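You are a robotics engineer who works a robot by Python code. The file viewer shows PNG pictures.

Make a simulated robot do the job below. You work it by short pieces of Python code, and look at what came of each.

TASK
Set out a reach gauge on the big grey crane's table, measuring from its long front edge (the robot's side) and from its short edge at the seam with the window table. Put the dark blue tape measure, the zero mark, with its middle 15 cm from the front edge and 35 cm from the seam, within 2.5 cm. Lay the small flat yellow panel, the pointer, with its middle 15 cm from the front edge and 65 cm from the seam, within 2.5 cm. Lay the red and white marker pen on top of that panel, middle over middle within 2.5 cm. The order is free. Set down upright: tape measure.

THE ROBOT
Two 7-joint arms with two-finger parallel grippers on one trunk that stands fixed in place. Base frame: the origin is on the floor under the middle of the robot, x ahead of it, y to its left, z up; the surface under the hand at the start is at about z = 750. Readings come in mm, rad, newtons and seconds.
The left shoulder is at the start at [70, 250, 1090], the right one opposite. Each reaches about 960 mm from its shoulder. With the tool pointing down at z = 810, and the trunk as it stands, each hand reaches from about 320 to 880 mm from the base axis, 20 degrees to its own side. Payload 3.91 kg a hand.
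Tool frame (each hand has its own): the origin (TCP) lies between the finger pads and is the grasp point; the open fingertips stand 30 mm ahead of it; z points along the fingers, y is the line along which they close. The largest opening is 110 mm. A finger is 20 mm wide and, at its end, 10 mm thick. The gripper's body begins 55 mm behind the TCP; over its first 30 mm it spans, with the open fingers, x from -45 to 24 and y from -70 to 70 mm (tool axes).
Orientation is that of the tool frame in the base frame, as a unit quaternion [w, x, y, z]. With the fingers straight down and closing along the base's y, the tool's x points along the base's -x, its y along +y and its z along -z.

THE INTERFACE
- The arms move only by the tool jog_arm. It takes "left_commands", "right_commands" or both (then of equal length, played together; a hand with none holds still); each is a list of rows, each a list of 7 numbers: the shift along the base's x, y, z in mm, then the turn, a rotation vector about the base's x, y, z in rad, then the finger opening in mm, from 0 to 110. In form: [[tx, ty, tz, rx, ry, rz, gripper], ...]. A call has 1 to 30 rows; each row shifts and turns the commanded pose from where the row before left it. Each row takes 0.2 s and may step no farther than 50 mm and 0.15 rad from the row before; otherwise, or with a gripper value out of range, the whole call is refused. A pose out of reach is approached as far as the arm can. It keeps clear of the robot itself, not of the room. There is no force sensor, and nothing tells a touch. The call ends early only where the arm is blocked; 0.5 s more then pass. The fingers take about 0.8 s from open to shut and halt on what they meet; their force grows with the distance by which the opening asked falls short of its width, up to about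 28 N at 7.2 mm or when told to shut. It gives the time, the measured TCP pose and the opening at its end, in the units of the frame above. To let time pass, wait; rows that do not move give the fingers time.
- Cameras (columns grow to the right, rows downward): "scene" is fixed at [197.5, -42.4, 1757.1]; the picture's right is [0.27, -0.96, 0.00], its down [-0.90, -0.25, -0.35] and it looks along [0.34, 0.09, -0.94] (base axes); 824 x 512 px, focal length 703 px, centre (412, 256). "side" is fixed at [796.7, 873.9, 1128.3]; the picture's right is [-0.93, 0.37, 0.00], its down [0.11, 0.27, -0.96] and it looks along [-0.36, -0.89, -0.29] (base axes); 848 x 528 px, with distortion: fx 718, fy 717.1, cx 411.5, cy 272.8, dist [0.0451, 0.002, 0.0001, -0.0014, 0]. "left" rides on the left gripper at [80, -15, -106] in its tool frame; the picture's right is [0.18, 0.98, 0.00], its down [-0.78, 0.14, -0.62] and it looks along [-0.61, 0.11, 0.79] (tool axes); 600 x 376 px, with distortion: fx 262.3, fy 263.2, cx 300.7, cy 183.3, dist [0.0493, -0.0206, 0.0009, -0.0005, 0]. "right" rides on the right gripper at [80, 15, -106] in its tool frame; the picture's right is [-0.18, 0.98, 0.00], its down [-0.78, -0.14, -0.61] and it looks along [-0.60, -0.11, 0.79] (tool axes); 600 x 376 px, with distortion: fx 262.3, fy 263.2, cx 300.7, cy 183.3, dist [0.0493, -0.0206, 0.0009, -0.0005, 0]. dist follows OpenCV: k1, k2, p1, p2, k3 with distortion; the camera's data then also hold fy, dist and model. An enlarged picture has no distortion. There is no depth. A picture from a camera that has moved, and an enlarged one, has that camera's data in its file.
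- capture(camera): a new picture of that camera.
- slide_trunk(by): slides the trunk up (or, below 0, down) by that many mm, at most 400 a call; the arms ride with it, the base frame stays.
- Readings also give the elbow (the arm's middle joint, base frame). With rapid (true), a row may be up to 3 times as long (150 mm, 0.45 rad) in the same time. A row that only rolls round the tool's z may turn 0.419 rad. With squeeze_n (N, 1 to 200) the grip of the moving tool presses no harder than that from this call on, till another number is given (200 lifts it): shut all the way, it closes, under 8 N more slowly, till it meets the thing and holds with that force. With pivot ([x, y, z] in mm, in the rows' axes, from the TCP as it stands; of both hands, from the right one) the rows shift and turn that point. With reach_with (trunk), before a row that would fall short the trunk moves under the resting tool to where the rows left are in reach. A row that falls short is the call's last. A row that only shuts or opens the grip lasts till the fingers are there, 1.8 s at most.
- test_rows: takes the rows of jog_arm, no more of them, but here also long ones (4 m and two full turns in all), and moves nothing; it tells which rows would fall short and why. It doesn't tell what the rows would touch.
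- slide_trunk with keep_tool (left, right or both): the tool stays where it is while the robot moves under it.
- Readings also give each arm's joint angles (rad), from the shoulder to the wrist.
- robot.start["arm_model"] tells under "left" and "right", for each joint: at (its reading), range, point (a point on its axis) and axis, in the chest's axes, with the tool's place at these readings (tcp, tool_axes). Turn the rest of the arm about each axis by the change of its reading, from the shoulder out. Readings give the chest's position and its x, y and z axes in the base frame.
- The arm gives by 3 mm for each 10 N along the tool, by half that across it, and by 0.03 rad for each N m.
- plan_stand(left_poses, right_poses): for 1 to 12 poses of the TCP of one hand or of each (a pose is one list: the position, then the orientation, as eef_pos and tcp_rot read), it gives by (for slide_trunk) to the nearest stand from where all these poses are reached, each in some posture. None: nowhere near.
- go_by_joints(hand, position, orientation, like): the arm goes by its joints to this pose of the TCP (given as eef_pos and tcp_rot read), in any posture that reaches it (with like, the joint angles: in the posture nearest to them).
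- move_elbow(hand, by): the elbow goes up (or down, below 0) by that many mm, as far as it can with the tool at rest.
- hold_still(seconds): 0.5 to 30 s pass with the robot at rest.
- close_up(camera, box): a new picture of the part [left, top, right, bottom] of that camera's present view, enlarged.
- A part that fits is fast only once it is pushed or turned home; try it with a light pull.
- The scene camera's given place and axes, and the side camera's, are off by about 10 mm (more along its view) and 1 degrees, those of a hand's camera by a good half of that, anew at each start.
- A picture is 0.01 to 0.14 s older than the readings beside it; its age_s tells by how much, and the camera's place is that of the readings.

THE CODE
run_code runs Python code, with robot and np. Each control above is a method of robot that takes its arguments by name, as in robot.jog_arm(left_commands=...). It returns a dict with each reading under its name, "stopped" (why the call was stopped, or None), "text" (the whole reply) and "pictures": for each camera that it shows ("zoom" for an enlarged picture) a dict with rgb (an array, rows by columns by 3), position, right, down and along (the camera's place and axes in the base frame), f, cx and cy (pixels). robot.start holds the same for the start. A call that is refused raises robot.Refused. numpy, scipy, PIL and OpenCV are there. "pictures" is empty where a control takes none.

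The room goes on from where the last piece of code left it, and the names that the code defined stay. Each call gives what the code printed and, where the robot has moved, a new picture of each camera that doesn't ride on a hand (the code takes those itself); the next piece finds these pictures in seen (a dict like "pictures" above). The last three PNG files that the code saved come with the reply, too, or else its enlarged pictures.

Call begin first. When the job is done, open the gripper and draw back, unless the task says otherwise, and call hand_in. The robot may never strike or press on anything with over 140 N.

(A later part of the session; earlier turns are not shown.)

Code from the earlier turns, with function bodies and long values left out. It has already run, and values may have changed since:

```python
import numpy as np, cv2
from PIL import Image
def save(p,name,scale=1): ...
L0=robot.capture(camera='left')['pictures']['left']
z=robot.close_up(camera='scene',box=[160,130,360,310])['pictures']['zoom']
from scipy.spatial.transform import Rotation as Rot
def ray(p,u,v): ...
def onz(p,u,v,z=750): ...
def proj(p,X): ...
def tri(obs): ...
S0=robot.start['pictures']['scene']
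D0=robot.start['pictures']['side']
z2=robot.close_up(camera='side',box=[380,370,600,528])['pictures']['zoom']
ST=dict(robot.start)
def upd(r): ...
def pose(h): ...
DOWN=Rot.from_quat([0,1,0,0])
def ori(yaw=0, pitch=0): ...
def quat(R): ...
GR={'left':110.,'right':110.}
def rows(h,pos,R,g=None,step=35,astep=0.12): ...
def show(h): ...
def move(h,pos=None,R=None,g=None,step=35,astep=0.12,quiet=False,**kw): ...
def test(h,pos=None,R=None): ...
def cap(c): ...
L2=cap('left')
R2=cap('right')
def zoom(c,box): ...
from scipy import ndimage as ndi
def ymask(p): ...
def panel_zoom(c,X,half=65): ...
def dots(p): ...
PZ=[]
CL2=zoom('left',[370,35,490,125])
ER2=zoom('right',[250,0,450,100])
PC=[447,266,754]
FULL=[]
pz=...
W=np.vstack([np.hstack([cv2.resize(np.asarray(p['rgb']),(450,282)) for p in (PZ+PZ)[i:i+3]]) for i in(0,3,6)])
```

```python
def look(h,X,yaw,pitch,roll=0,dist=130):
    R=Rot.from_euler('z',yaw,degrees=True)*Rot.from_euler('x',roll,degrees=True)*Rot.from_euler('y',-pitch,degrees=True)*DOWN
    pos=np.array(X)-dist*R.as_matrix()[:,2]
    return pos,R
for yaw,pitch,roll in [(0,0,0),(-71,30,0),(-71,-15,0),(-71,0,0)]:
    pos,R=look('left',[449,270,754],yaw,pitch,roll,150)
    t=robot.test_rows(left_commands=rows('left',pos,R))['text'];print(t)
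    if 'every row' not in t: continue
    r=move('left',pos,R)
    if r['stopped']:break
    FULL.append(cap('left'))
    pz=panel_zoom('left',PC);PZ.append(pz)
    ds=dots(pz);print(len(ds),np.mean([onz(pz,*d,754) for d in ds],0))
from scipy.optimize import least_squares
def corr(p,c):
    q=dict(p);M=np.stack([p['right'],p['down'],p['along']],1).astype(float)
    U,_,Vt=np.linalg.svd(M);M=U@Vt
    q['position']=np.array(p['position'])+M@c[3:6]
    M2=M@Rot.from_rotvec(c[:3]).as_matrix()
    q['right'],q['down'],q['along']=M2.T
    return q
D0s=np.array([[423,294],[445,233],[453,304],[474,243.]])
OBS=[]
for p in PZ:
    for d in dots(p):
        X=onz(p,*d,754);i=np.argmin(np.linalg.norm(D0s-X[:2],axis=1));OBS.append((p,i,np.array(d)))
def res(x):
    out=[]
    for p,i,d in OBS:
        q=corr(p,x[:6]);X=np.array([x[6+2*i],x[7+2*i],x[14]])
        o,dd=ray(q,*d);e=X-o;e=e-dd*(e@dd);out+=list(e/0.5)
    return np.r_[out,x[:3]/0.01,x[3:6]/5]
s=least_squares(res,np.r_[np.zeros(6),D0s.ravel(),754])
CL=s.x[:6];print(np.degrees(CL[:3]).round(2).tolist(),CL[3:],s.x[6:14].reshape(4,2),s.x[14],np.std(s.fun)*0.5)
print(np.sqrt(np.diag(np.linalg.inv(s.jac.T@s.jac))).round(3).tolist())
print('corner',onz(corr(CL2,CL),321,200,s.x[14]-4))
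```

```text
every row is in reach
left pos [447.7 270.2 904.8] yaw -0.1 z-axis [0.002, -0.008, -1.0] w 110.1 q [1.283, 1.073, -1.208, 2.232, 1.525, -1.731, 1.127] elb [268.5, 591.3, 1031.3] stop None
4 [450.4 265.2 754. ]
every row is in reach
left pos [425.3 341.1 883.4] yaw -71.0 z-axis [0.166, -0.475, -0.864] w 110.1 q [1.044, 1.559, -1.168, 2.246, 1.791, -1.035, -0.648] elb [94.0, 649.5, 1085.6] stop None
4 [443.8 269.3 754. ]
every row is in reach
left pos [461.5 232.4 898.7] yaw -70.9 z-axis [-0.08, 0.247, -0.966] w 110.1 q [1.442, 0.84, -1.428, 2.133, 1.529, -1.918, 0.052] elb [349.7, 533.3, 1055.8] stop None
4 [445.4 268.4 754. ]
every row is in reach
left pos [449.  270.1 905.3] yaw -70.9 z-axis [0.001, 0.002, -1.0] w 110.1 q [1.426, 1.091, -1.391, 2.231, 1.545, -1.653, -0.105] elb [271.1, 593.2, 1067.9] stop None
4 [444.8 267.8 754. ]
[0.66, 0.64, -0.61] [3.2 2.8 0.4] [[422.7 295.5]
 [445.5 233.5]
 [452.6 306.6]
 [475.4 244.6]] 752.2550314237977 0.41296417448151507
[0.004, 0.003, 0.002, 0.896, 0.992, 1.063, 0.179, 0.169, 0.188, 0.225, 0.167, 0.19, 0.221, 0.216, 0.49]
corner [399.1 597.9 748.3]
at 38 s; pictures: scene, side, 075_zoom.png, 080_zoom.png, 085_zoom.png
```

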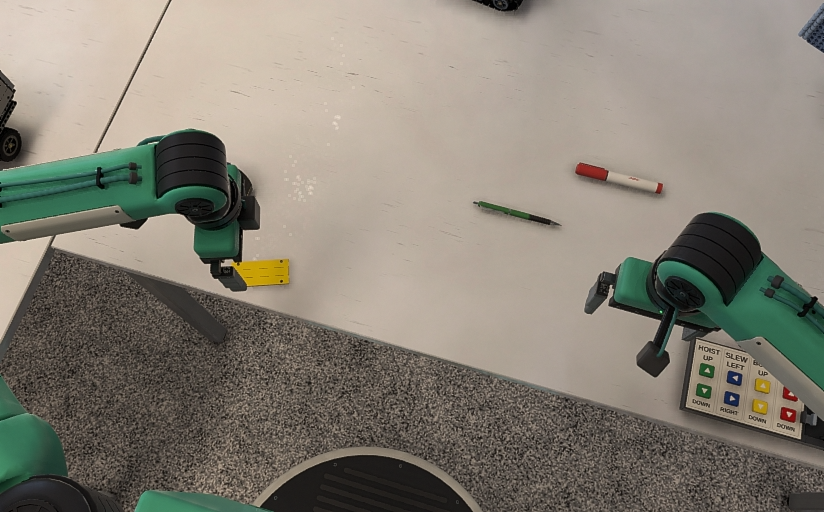

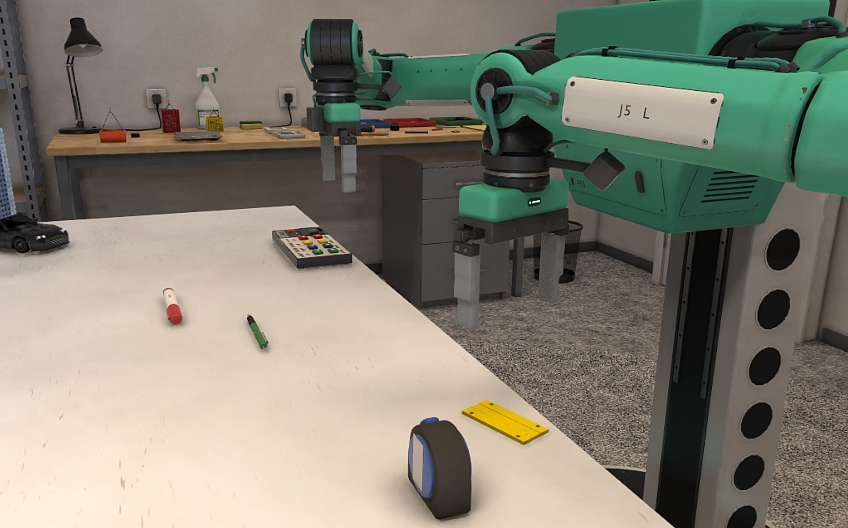

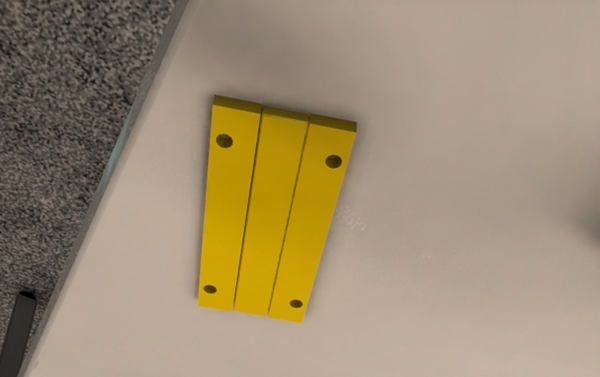

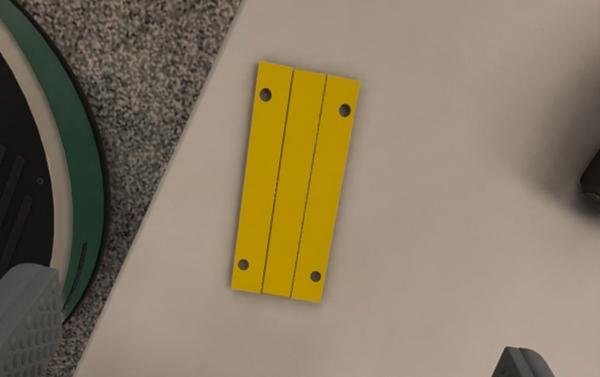

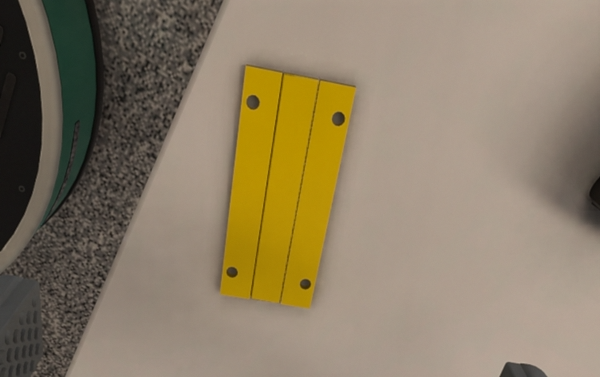

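```python
ZT=749.5
def ortho(p,xr,yr,z,s=3,grid=50):
    xs=np.arange(xr[1],xr[0],-1/s);ys=np.arange(yr[1],yr[0],-1/s)
    X,Y=np.meshgrid(xs,ys,indexing='ij')
    P=np.stack([X.ravel(),Y.ravel(),np.full(X.size,z)],1)-np.array(p['position'])
    a=P@p['along'];x=P@p['right']/a;y=P@p['down']/a
    if 'dist' in p:
        k1,k2,p1,p2,k3=p['dist'];r2=x*x+y*y;rad=1+k1*r2+k2*r2**2+k3*r2**3
        x,y=x*rad+2*p1*x*y+p2*(r2+2*x*x),y*rad+p1*(r2+2*y*y)+2*p2*x*y
        x[r2>2.2]=1e3
    u=(x*p['f']+p['cx']).reshape(X.shape).astype(np.float32);v=(y*p.get('fy',p['f'])+p['cy']).reshape(X.shape).astype(np.float32)
    im=cv2.remap(np.ascontiguousarray(p['rgb']).astype(np.uint8),u,v,cv2.INTER_CUBIC)
    for gx in range(int(np.ceil(xr[0]/grid)*grid),int(xr[1]),grid):
        r=int(round((xr[1]-gx)*s));cv2.line(im,(0,r),(im.shape[1],r),(0,255,255),1);cv2.putText(im,str(gx),(2,r-2),0,0.4,(255,0,0),1)
    for gy in range(int(np.ceil(yr[0]/grid)*grid),int(yr[1]),grid):
        c=int(round((yr[1]-gy)*s));cv2.line(im,(c,0),(c,im.shape[0]),(0,255,255),1);cv2.putText(im,str(gy),(c+2,12),0,0.4,(255,0,0),1)
    return im
for u,v in[(984,0),(820,315),(728,488)]:print('seam',onz(corr(L0,CL),u/2-.25,v/2-.25,ZT))
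Image.fromarray(ortho(corr(L2,CL),[350,700],[150,680],ZT,2)).save('o1.png')
move('left',[520,350,930],ori(-71,0))
move('left',[575,375,920],ori(-90,0))
TZ=[]
def obj_zoom(c,X,half=60):
    p=cap(c)
    uv=proj(p,np.array(X)+np.array([[a,b,cc] for a in(-half,half) for b in(-half,half) for cc in(-half/2,half/2)]))
    H,W=p['rgb'].shape[:2]
    box=[max(0,uv[:,0].min()),max(0,uv[:,1].min()),min(W,uv[:,0].max()),min(H,uv[:,1].max())]
    return zoom(c,box)
TZ.append(obj_zoom('left',[572,365,785],50));save(TZ[-1],'t1.png',1.5)
move('left',[600,365,920],ori(0,0))
TZ.append(obj_zoom('left',[572,365,785],50));save(TZ[-1],'t2.png',1.5)
```

```text
seam [485.1 599.2 749.5]
seam [720.2 601.4 749.5]
seam [963.6 599.6 749.5]
left pos [521.2 350.6 930. ] yaw -70.9 z-axis [-0.011, -0.002, -1.0] w 110.1 q [1.45, 1.141, -1.346, 1.965, 1.576, -1.7, -0.419] elb [252.9, 606.0, 1074.6] stop None
left pos [574.4 375.5 918.8] yaw -90.4 z-axis [-0.0, -0.003, -1.0] w 110.1 q [1.518, 1.086, -1.422, 1.778, 1.567, -1.67, -0.888] elb [272.1, 593.0, 1075.1] stop None
left pos [600.1 364.5 919.8] yaw 0.3 z-axis [-0.004, 0.002, -1.0] w 110.1 q [1.539, 1.014, -1.433, 1.695, 1.567, -1.684, 0.682] elb [297.2, 578.5, 1069.4] stop None
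at 43 s; pictures: scene, side, o1.png, t1.png, t2.png
```

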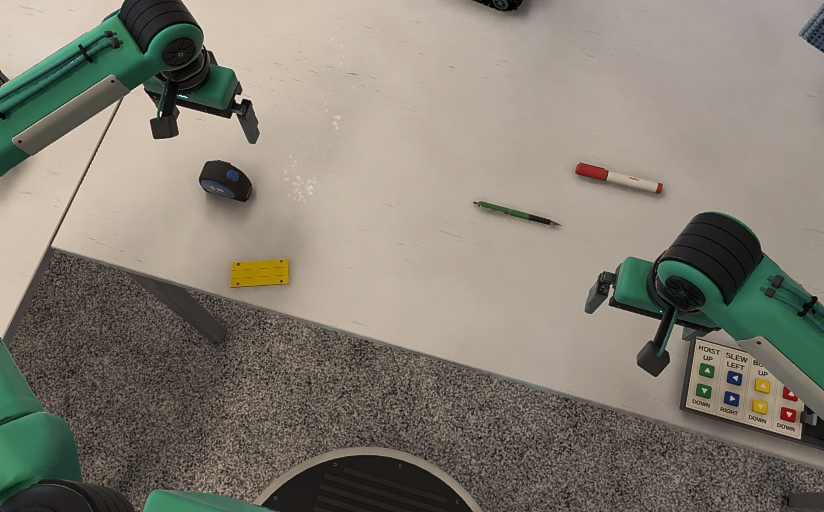

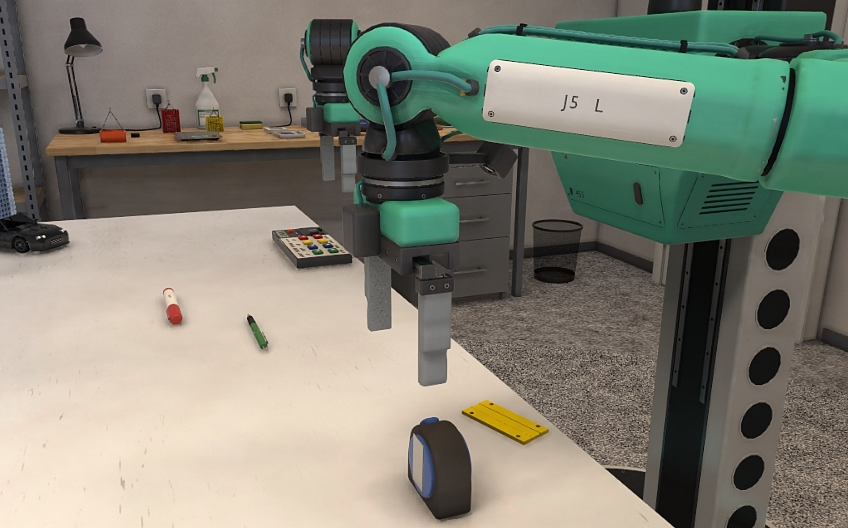

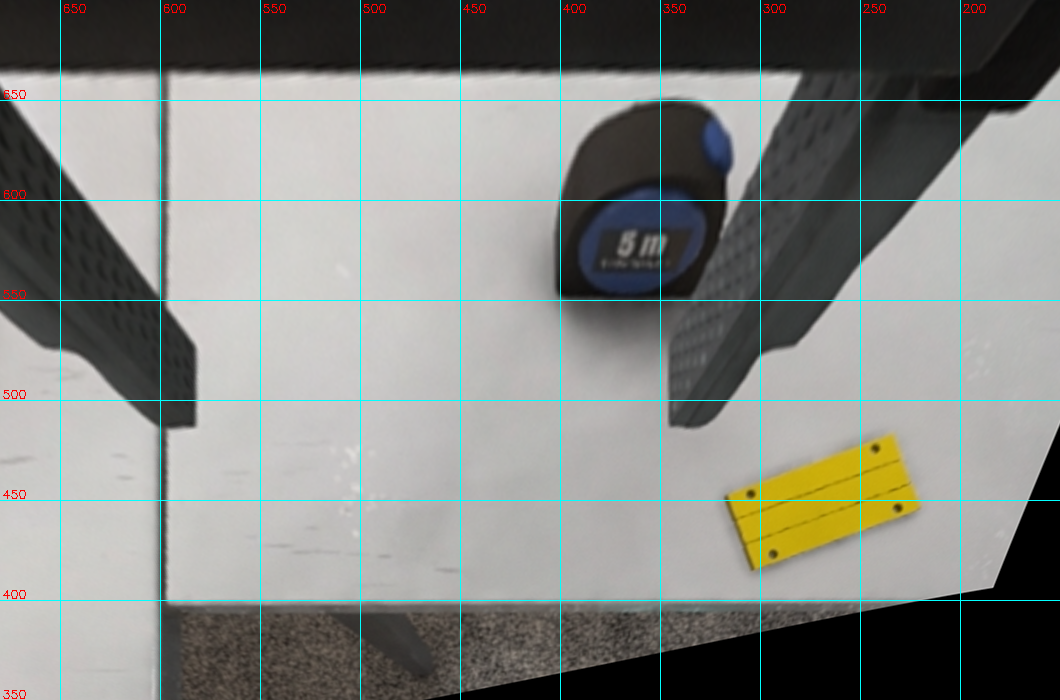

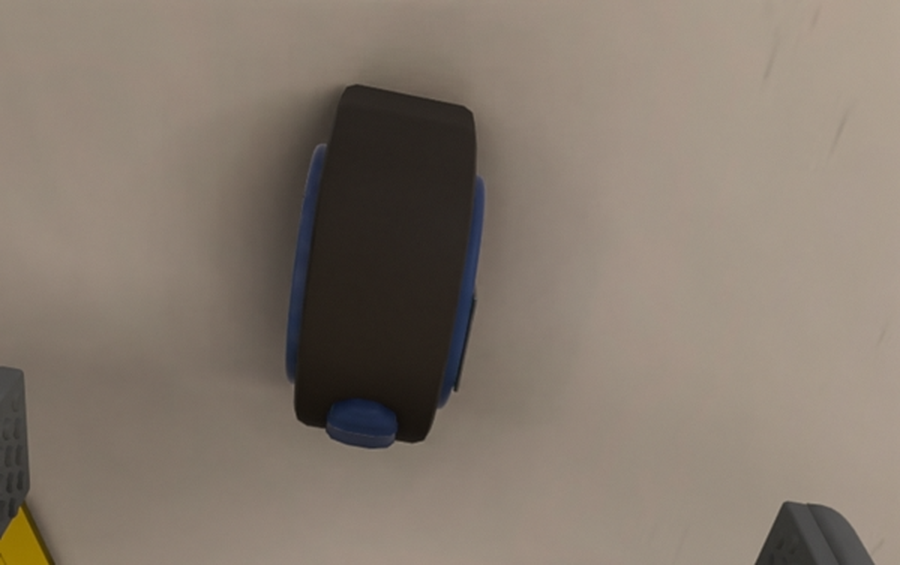

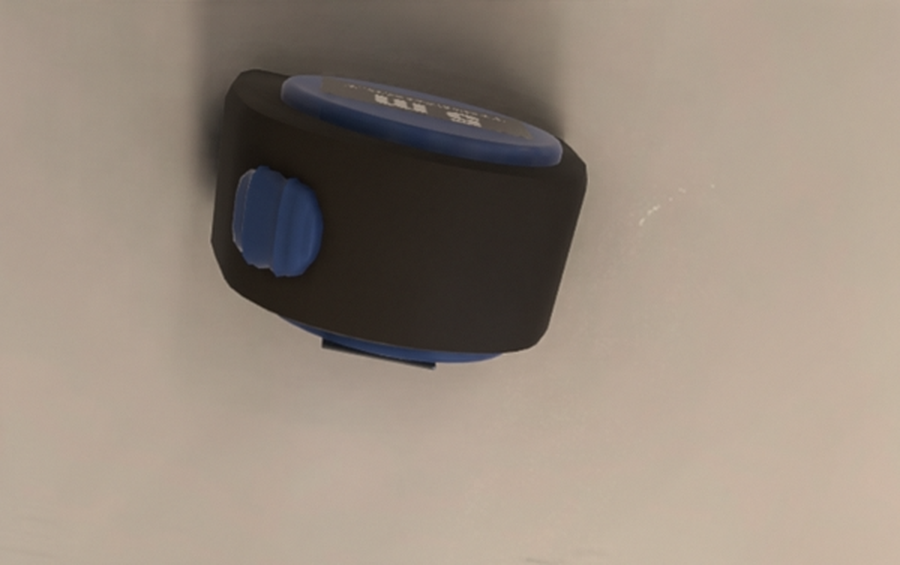

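```python
a=corr(TZ[0],CL);b=corr(TZ[1],CL)
print(a['position'],b['position'])
print('button',tri([(a,362/1.5,425/1.5),(b,272/1.5,222/1.5)]))
Image.fromarray(np.hstack([ortho(a,[520,630],[300,430],785,5,10),ortho(b,[520,630],[300,430],785,5,10)])).save('o1.png')
Image.fromarray(np.hstack([ortho(a,[520,630],[300,430],ZT+1,5,10),ortho(b,[520,630],[300,430],ZT+1,5,10)])).save('o2.png')
# face of the tape from L2, on plane x=550
p=corr(L2,CL)
for n,(u,v) in dict(bl=(380,329),br=(483,343),disc=(418,366),disctop=(417,396),discbot=(420,336),top=(417,402)).items():
    o,d=ray(p,u/2,v/2);print(n,o+d*(551-o[0])/d[0])
```

```text
[ 563.8  453.8 1026.3] [ 522.4  353.1 1028.4]
button (array([567.7, 344.1, 810.2]), array([0., 0.]))
bl [551.  337.6 752.8]
br [551.  402.3 750.9]
disc [551.  369.4 784. ]
disctop [551.  375.8 810.2]
discbot [551.  362.6 753.8]
top [551. 377. 815.]
at 43 s; pictures: o1.png, o2.png
```

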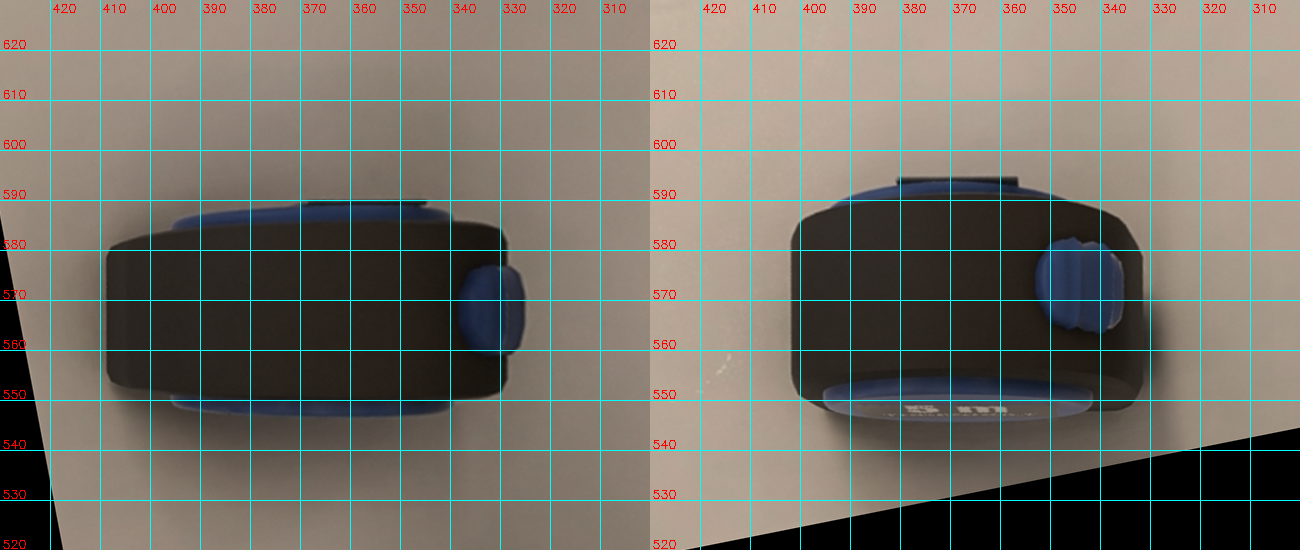

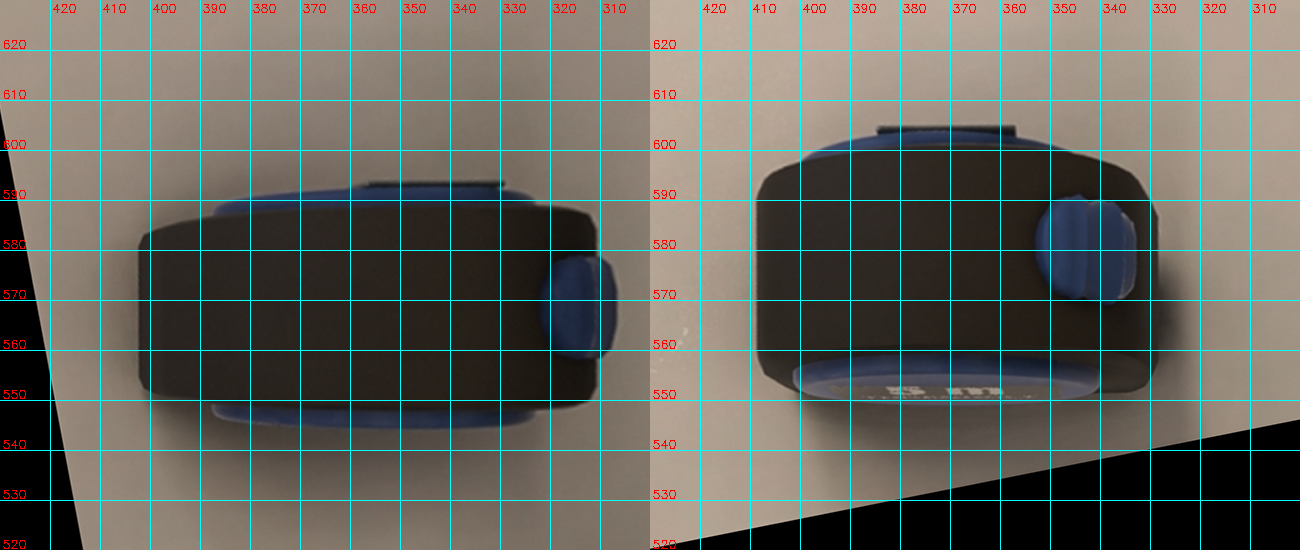

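```python
RP=ori(-69.8,0)
move('left',[480,290,900],RP,g=64)
move('left',[449,270,830],RP,step=25)
move('left',[449,270,795],RP,step=12)
upd(robot.hold_still(seconds=0.6));show('left')
p=cap('left');save(p,'l.png',2)
zz=zoom('side',[430,340,590,460]);save(zz,'z.png')
```

```text
left pos [479.7 288.4 900.1] yaw -69.9 z-axis [0.004, -0.001, -1.0] w 63.9 q [1.461, 1.096, -1.428, 2.136, 1.545, -1.632, -0.183] elb [270.2, 598.2, 1067.2] stop None
left pos [448.3 271.7 830.4] yaw -70.0 z-axis [0.002, -0.001, -1.0] w 63.9 q [1.353, 1.093, -1.518, 2.215, 1.4, -1.515, -0.094] elb [265.0, 596.2, 1044.5] stop None
left pos [449.1 269.7 795.9] yaw -70.0 z-axis [0.002, -0.001, -1.0] w 63.9 q [1.288, 1.075, -1.548, 2.189, 1.325, -1.463, -0.094] elb [270.8, 593.7, 1031.0] stop None
left pos [448.9 269.4 796.3] yaw -70.0 z-axis [0.002, -0.001, -1.0] w 63.9 q [1.288, 1.075, -1.548, 2.19, 1.325, -1.463, -0.094] elb [267.4, 590.6, 1031.5] stop None
at 49 s; pictures: scene, side, l.png, z.png
```

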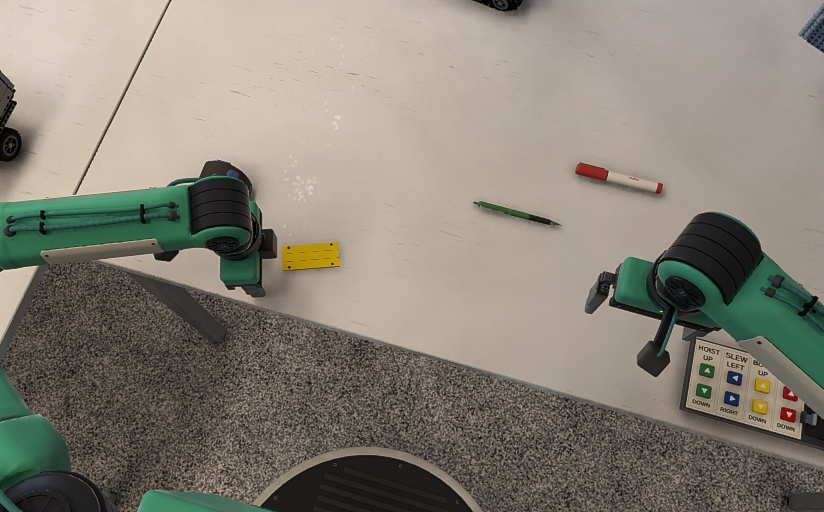

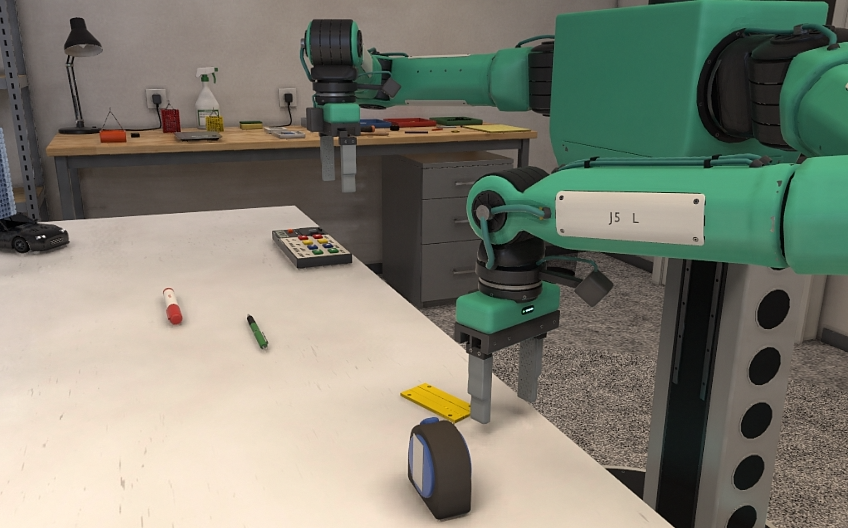

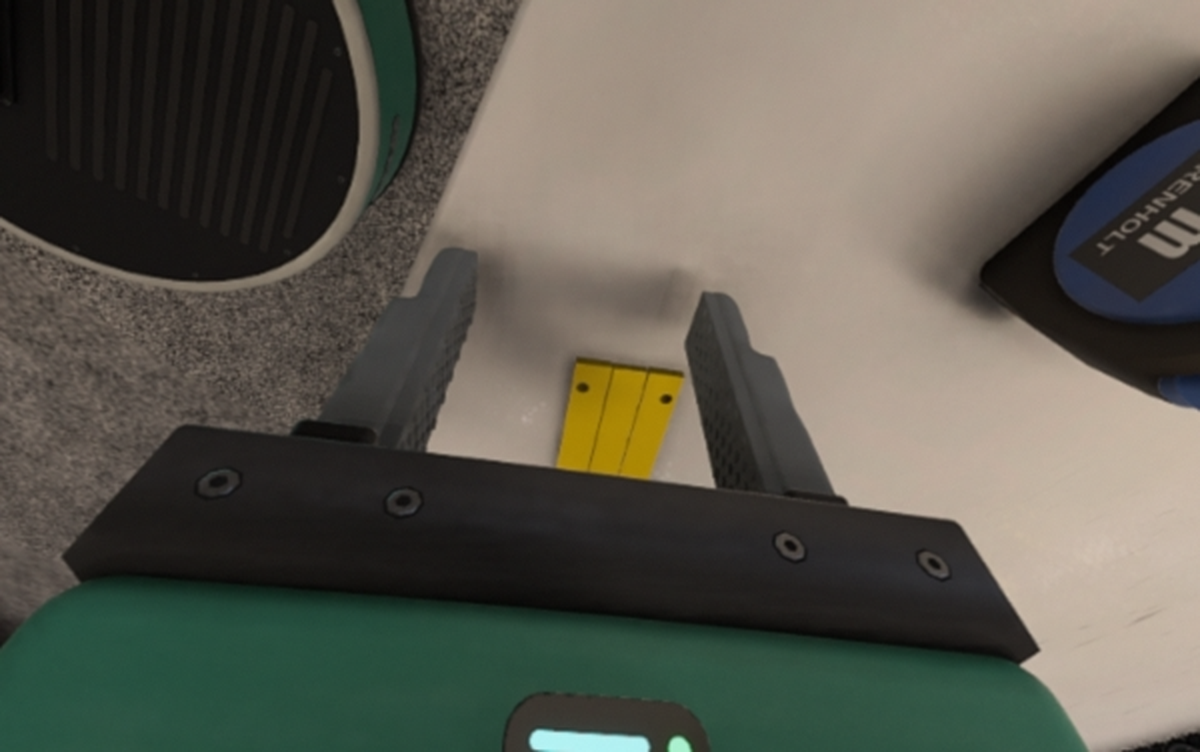

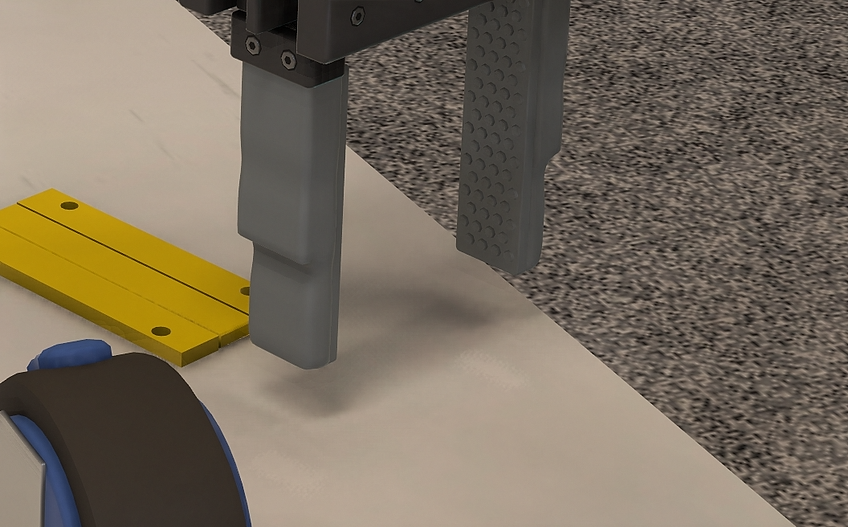

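```python
move('left',[449,270,870],RP,step=25)
move('left',[490,205,880],RP,step=30)
upd(robot.hold_still(seconds=1.0))
def meas_panel(c,X,cc,z=752.3):
    pz=panel_zoom(c,X);q=corr(pz,cc)
    P=np.array([onz(q,*d,z) for d in dots(pz)])
    ctr=P.mean(0);u,sv,vt=np.linalg.svd(P[:,:2]-ctr[:2]);d=vt[0]*np.sign(vt[0][1])
    ang=np.degrees(np.arctan2(-d[0],d[1]))
    print('panel',len(P),ctr,'angle from +y %.1f'%ang,sv)
    return ctr,ang,pz
c1,a1,pz=meas_panel('left',[490,205,753],CL);save(pz,'z.png')
upd(robot.hold_still(seconds=2.0))
c2,a2,pz=meas_panel('left',[490,205,753],CL)
S=cap('scene');D=cap('side')
Image.fromarray(np.vstack([cv2.addWeighted(np.asarray(S0['rgb']),.5,np.asarray(S['rgb']),.5,0),cv2.addWeighted(np.asarray(D0['rgb']),.5,np.asarray(D['rgb']),.5,0)[:,:824]])).save('d.png')
```

```text
left pos [449.8 270.5 871.1] yaw -69.6 z-axis [-0.002, 0.001, -1.0] w 63.9 q [1.396, 1.089, -1.45, 2.225, 1.484, -1.592, -0.084] elb [269.8, 594.5, 1055.8] stop None
left pos [489.6 203.7 878. ] yaw -69.6 z-axis [-0.002, 0.001, -1.0] w 63.9 q [1.468, 0.874, -1.48, 2.1, 1.517, -1.614, 0.007] elb [342.5, 542.9, 1054.2] stop None
panel 4 [496.5 205.6 752.3] angle from +y 21.0 [66.1 31.9]
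panel 4 [496.6 205.6 752.3] angle from +y 21.1 [66.1 32. ]
at 54 s; pictures: scene, side, z.png, d.png
```

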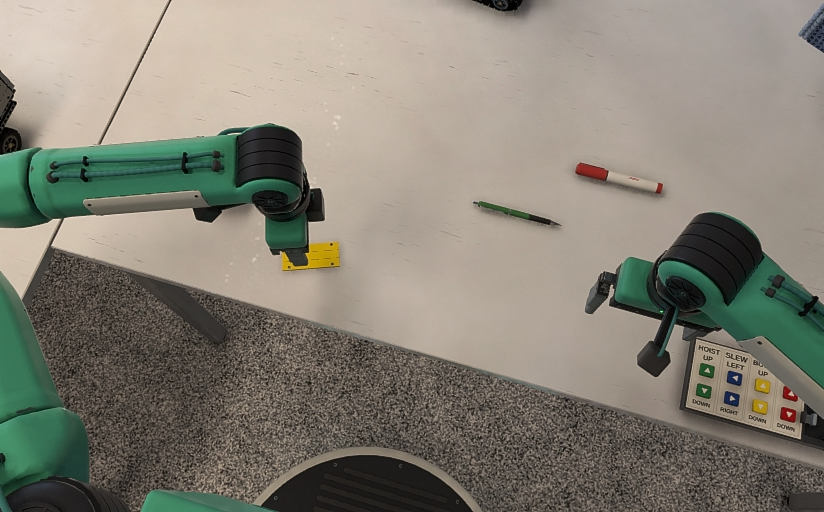

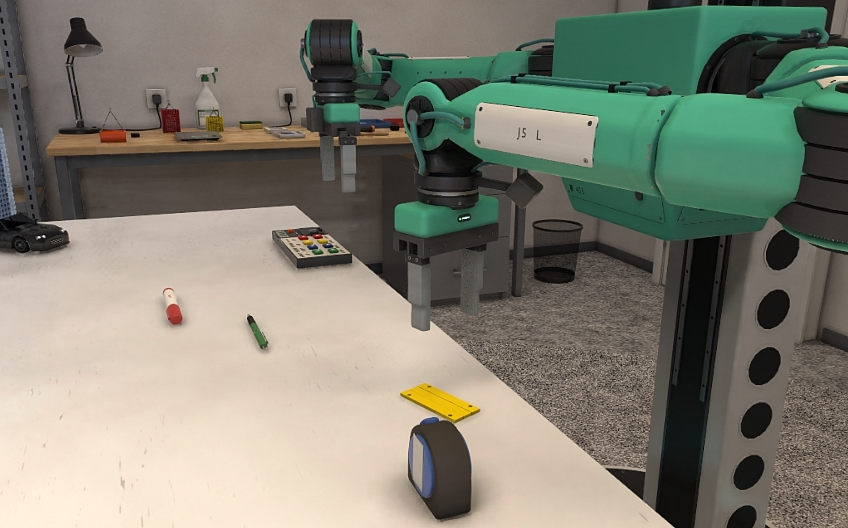

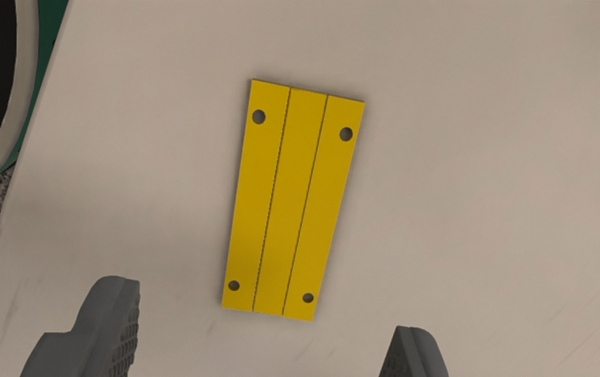

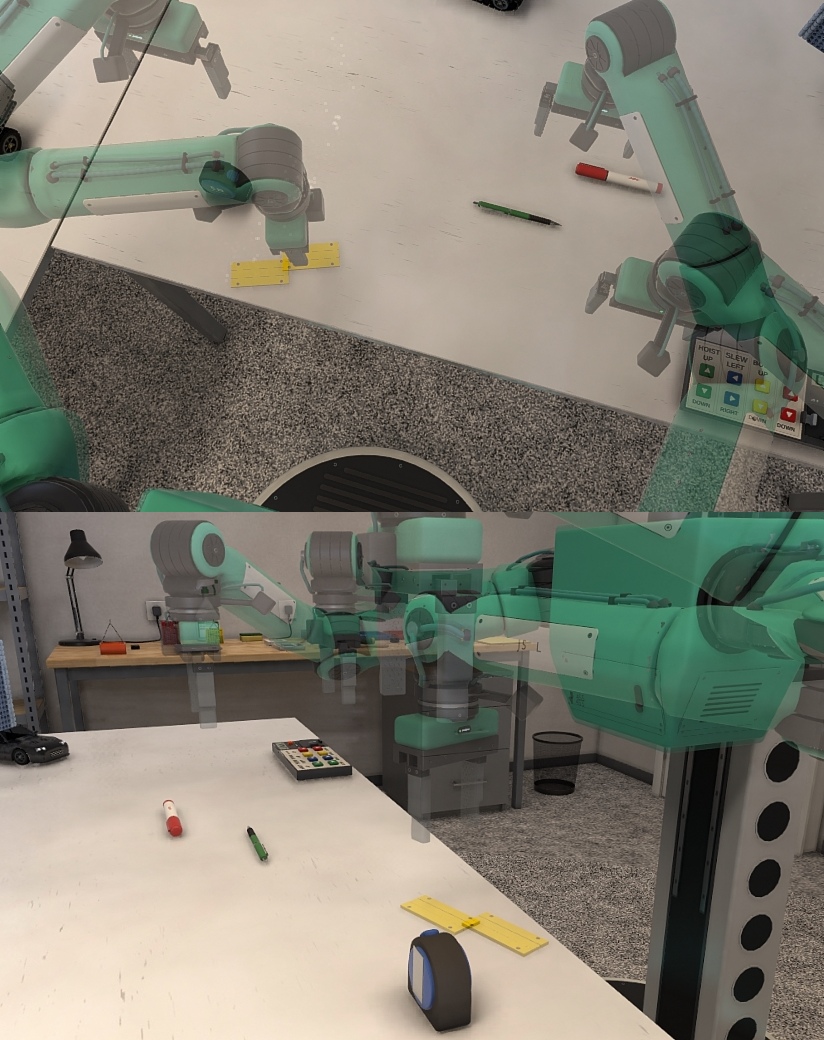

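```python
RP=ori(-69.0,0)
move('left',[496.6,205.6,830],RP,step=25)
move('left',[496.6,205.6,792],RP,step=12)
upd(robot.hold_still(seconds=0.6));show('left')
p=cap('left');save(p,'l.png',2)
zz=zoom('side',[370,330,530,450]);save(zz,'z.png')
```

```text
left pos [496.8 206.3 829.5] yaw -69.2 z-axis [-0.003, 0.002, -1.0] w 63.9 q [1.391, 0.867, -1.536, 2.063, 1.419, -1.536, -0.01] elb [336.5, 542.1, 1037.8] stop None
left pos [497.5 205.1 792.3] yaw -69.2 z-axis [-0.003, 0.002, -1.0] w 63.9 q [1.33, 0.857, -1.566, 2.04, 1.349, -1.487, -0.014] elb [340.5, 538.9, 1021.0] stop None
left pos [497.4 205.  792.4] yaw -69.2 z-axis [-0.002, 0.001, -1.0] w 63.9 q [1.332, 0.857, -1.566, 2.04, 1.349, -1.487, -0.014] elb [340.5, 538.9, 1021.0] stop None
at 57 s; pictures: scene, side, l.png, z.png
```

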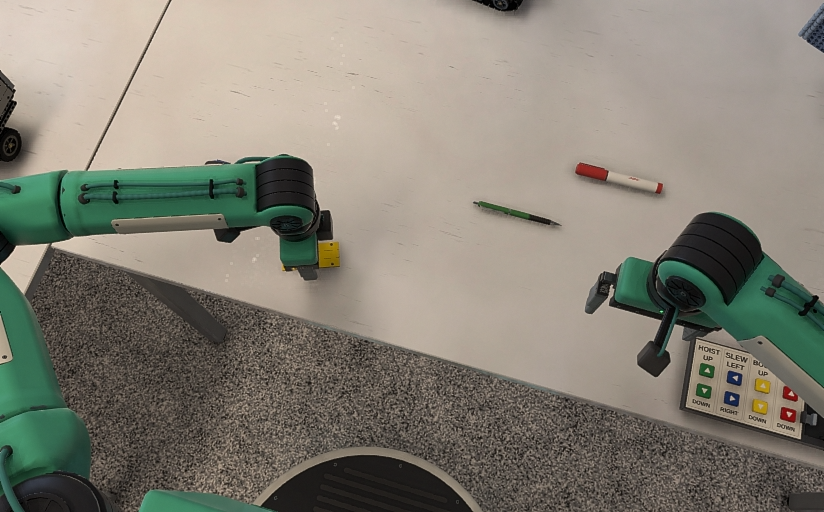

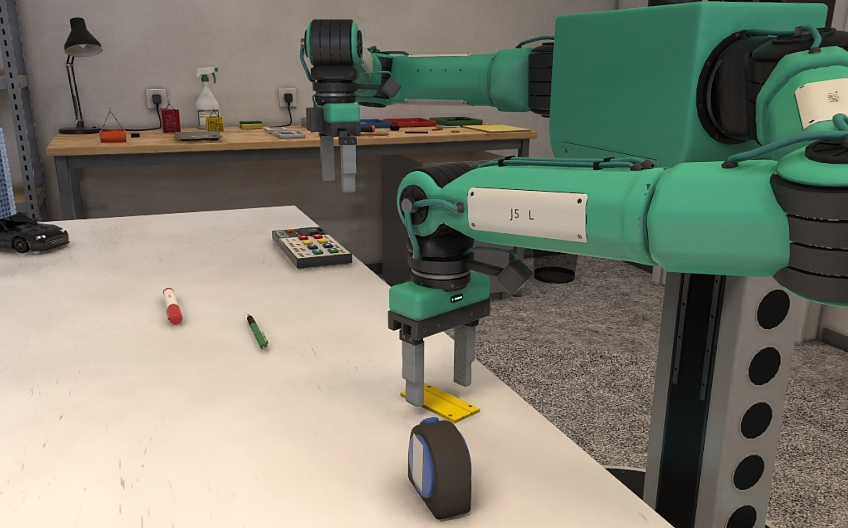

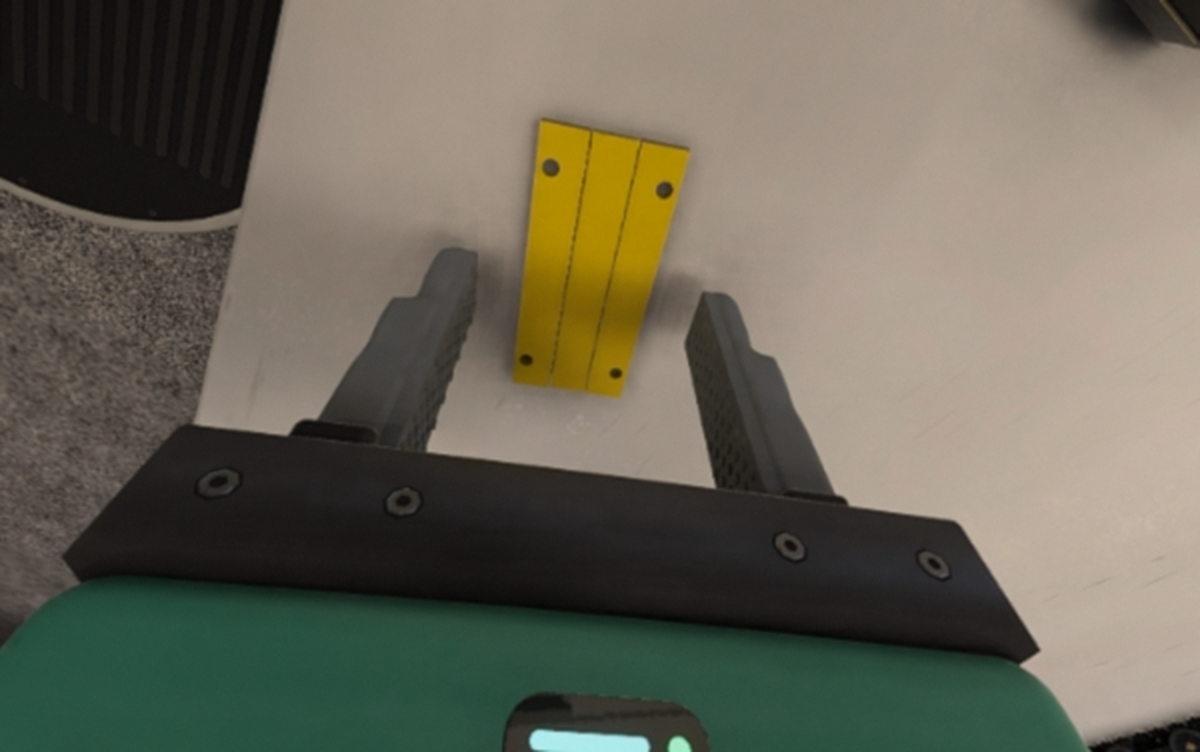

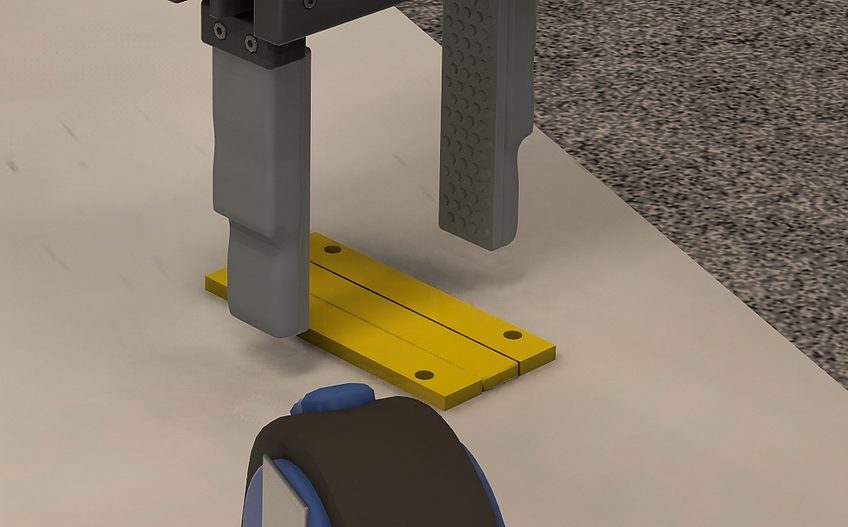

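```python
def jog(h,d,g=None,n=1,**kw):
    if g is not None:GR[h]=g
    d=np.array(d,float)/n
    return upd(robot.jog_arm(**{h+'_commands':[[*map(float,d),0,0,0,float(GR[h])]]*n},**kw))
zc=792.0
jog('left',[0,0,-8],n=3);zc-=8;print(zc,ST['left_eef_pos'])
off=ST['left_eef_pos'][2]-zc
for i in range(6):
    jog('left',[0,0,-1]);zc-=1
    upd(robot.hold_still(seconds=0.5))
    print(zc,ST['left_eef_pos'],ST['stopped'])
    if ST['left_eef_pos'][2]-zc>off+1.2:break
zz=zoom('side',[390,360,500,440]);save(zz,'z.png')
```

```text
784.0 [496.4, 204.6, 783.7]
783.0 [495.4, 204.7, 783.6] None
782.0 [495.1, 204.6, 783.4] None
at 60 s; pictures: scene, side, z.png
```

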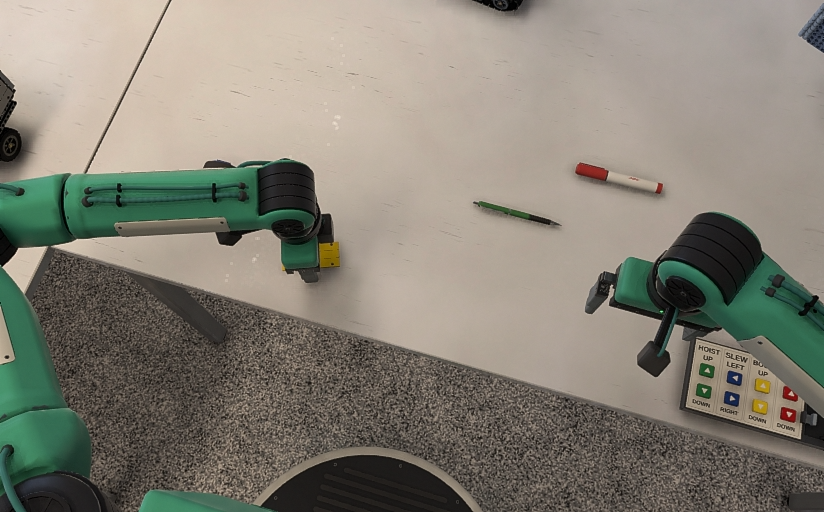

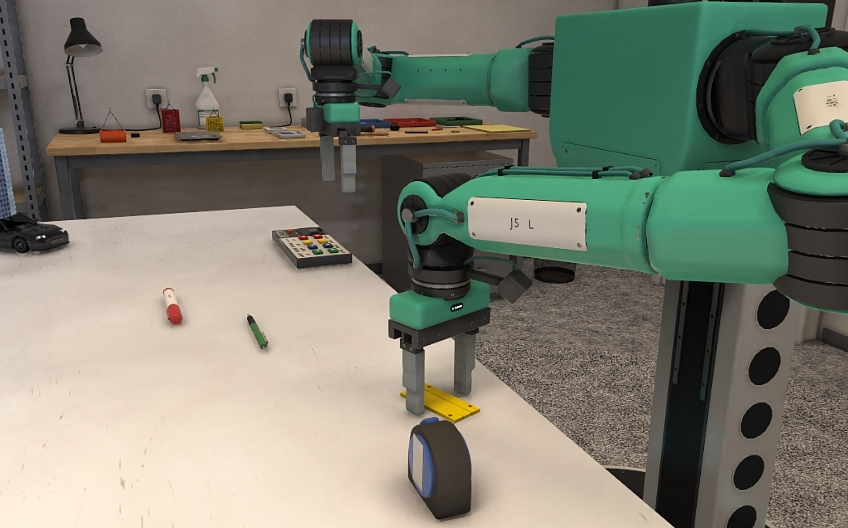

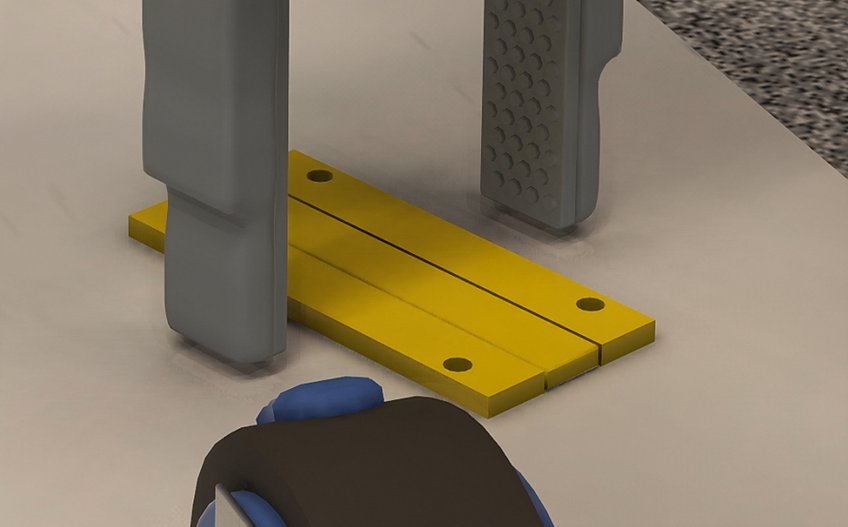

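```python
for i in range(4):
    jog('left',[0,0,-1]);zc-=1
    upd(robot.hold_still(seconds=0.5))
    print(zc,ST['left_eef_pos'],ST['stopped'])
    if ST['left_eef_pos'][2]-zc>2.6:break
zz=zoom('side',[390,360,500,440]);save(zz,'z.png')
```

```text
781.0 [495.0, 204.5, 781.2] None
780.0 [495.2, 204.5, 781.5] None
779.0 [495.1, 203.7, 780.0] None
778.0 [495.1, 203.7, 780.0] None
at 64 s; pictures: scene, side, z.png
```

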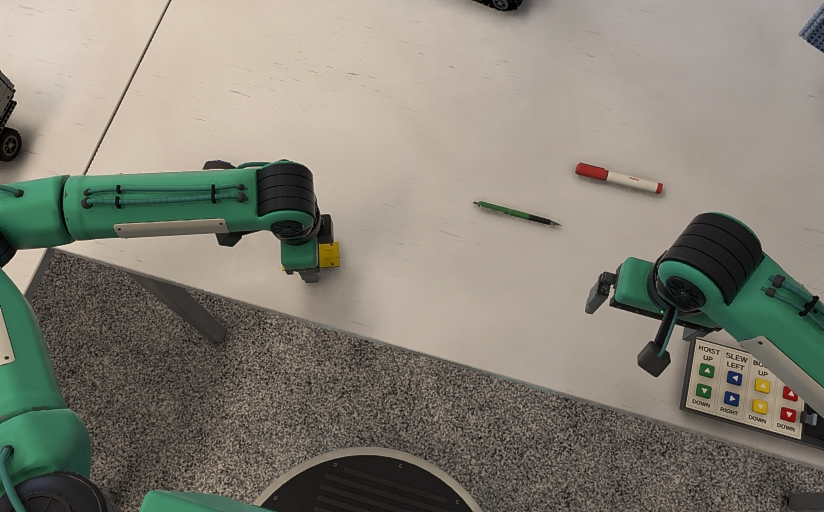

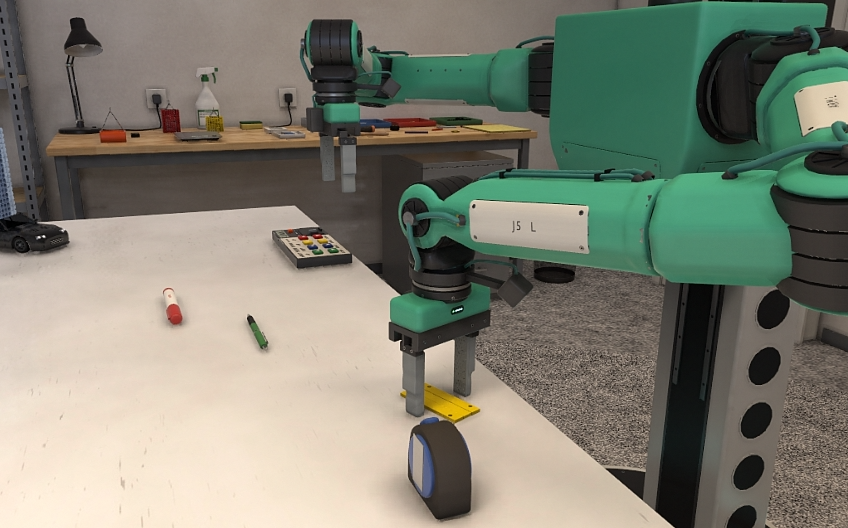

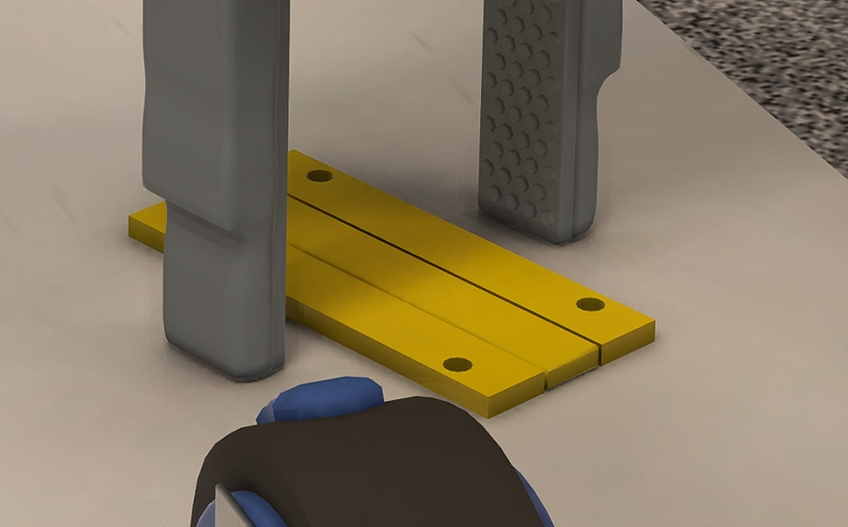

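```python
jog('left',[0.5,0.5,2.2]);print(ST['left_eef_pos'])
jog('left',[0,0,0],g=48);print(ST['left_eef_pos'],ST['left_width'])
jog('left',[0,0,0],g=0,squeeze_n=15)
upd(robot.hold_still(seconds=0.6));show('left')
zz=zoom('side',[390,360,500,440]);save(zz,'z.png')
p=cap('left');save(p,'l.png',2)
```

```text
[496.0, 205.5, 781.6]
[495.9, 205.2, 781.8] 47.5
left pos [496.8 205.8 779.9] yaw -69.1 z-axis [0.004, -0.005, -1.0] w 39.4 q [1.309, 0.859, -1.571, 2.033, 1.323, -1.464, -0.017] elb [335.9, 539.7, 1016.6] stop None
at 67 s; pictures: scene, side, z.png, l.png
```

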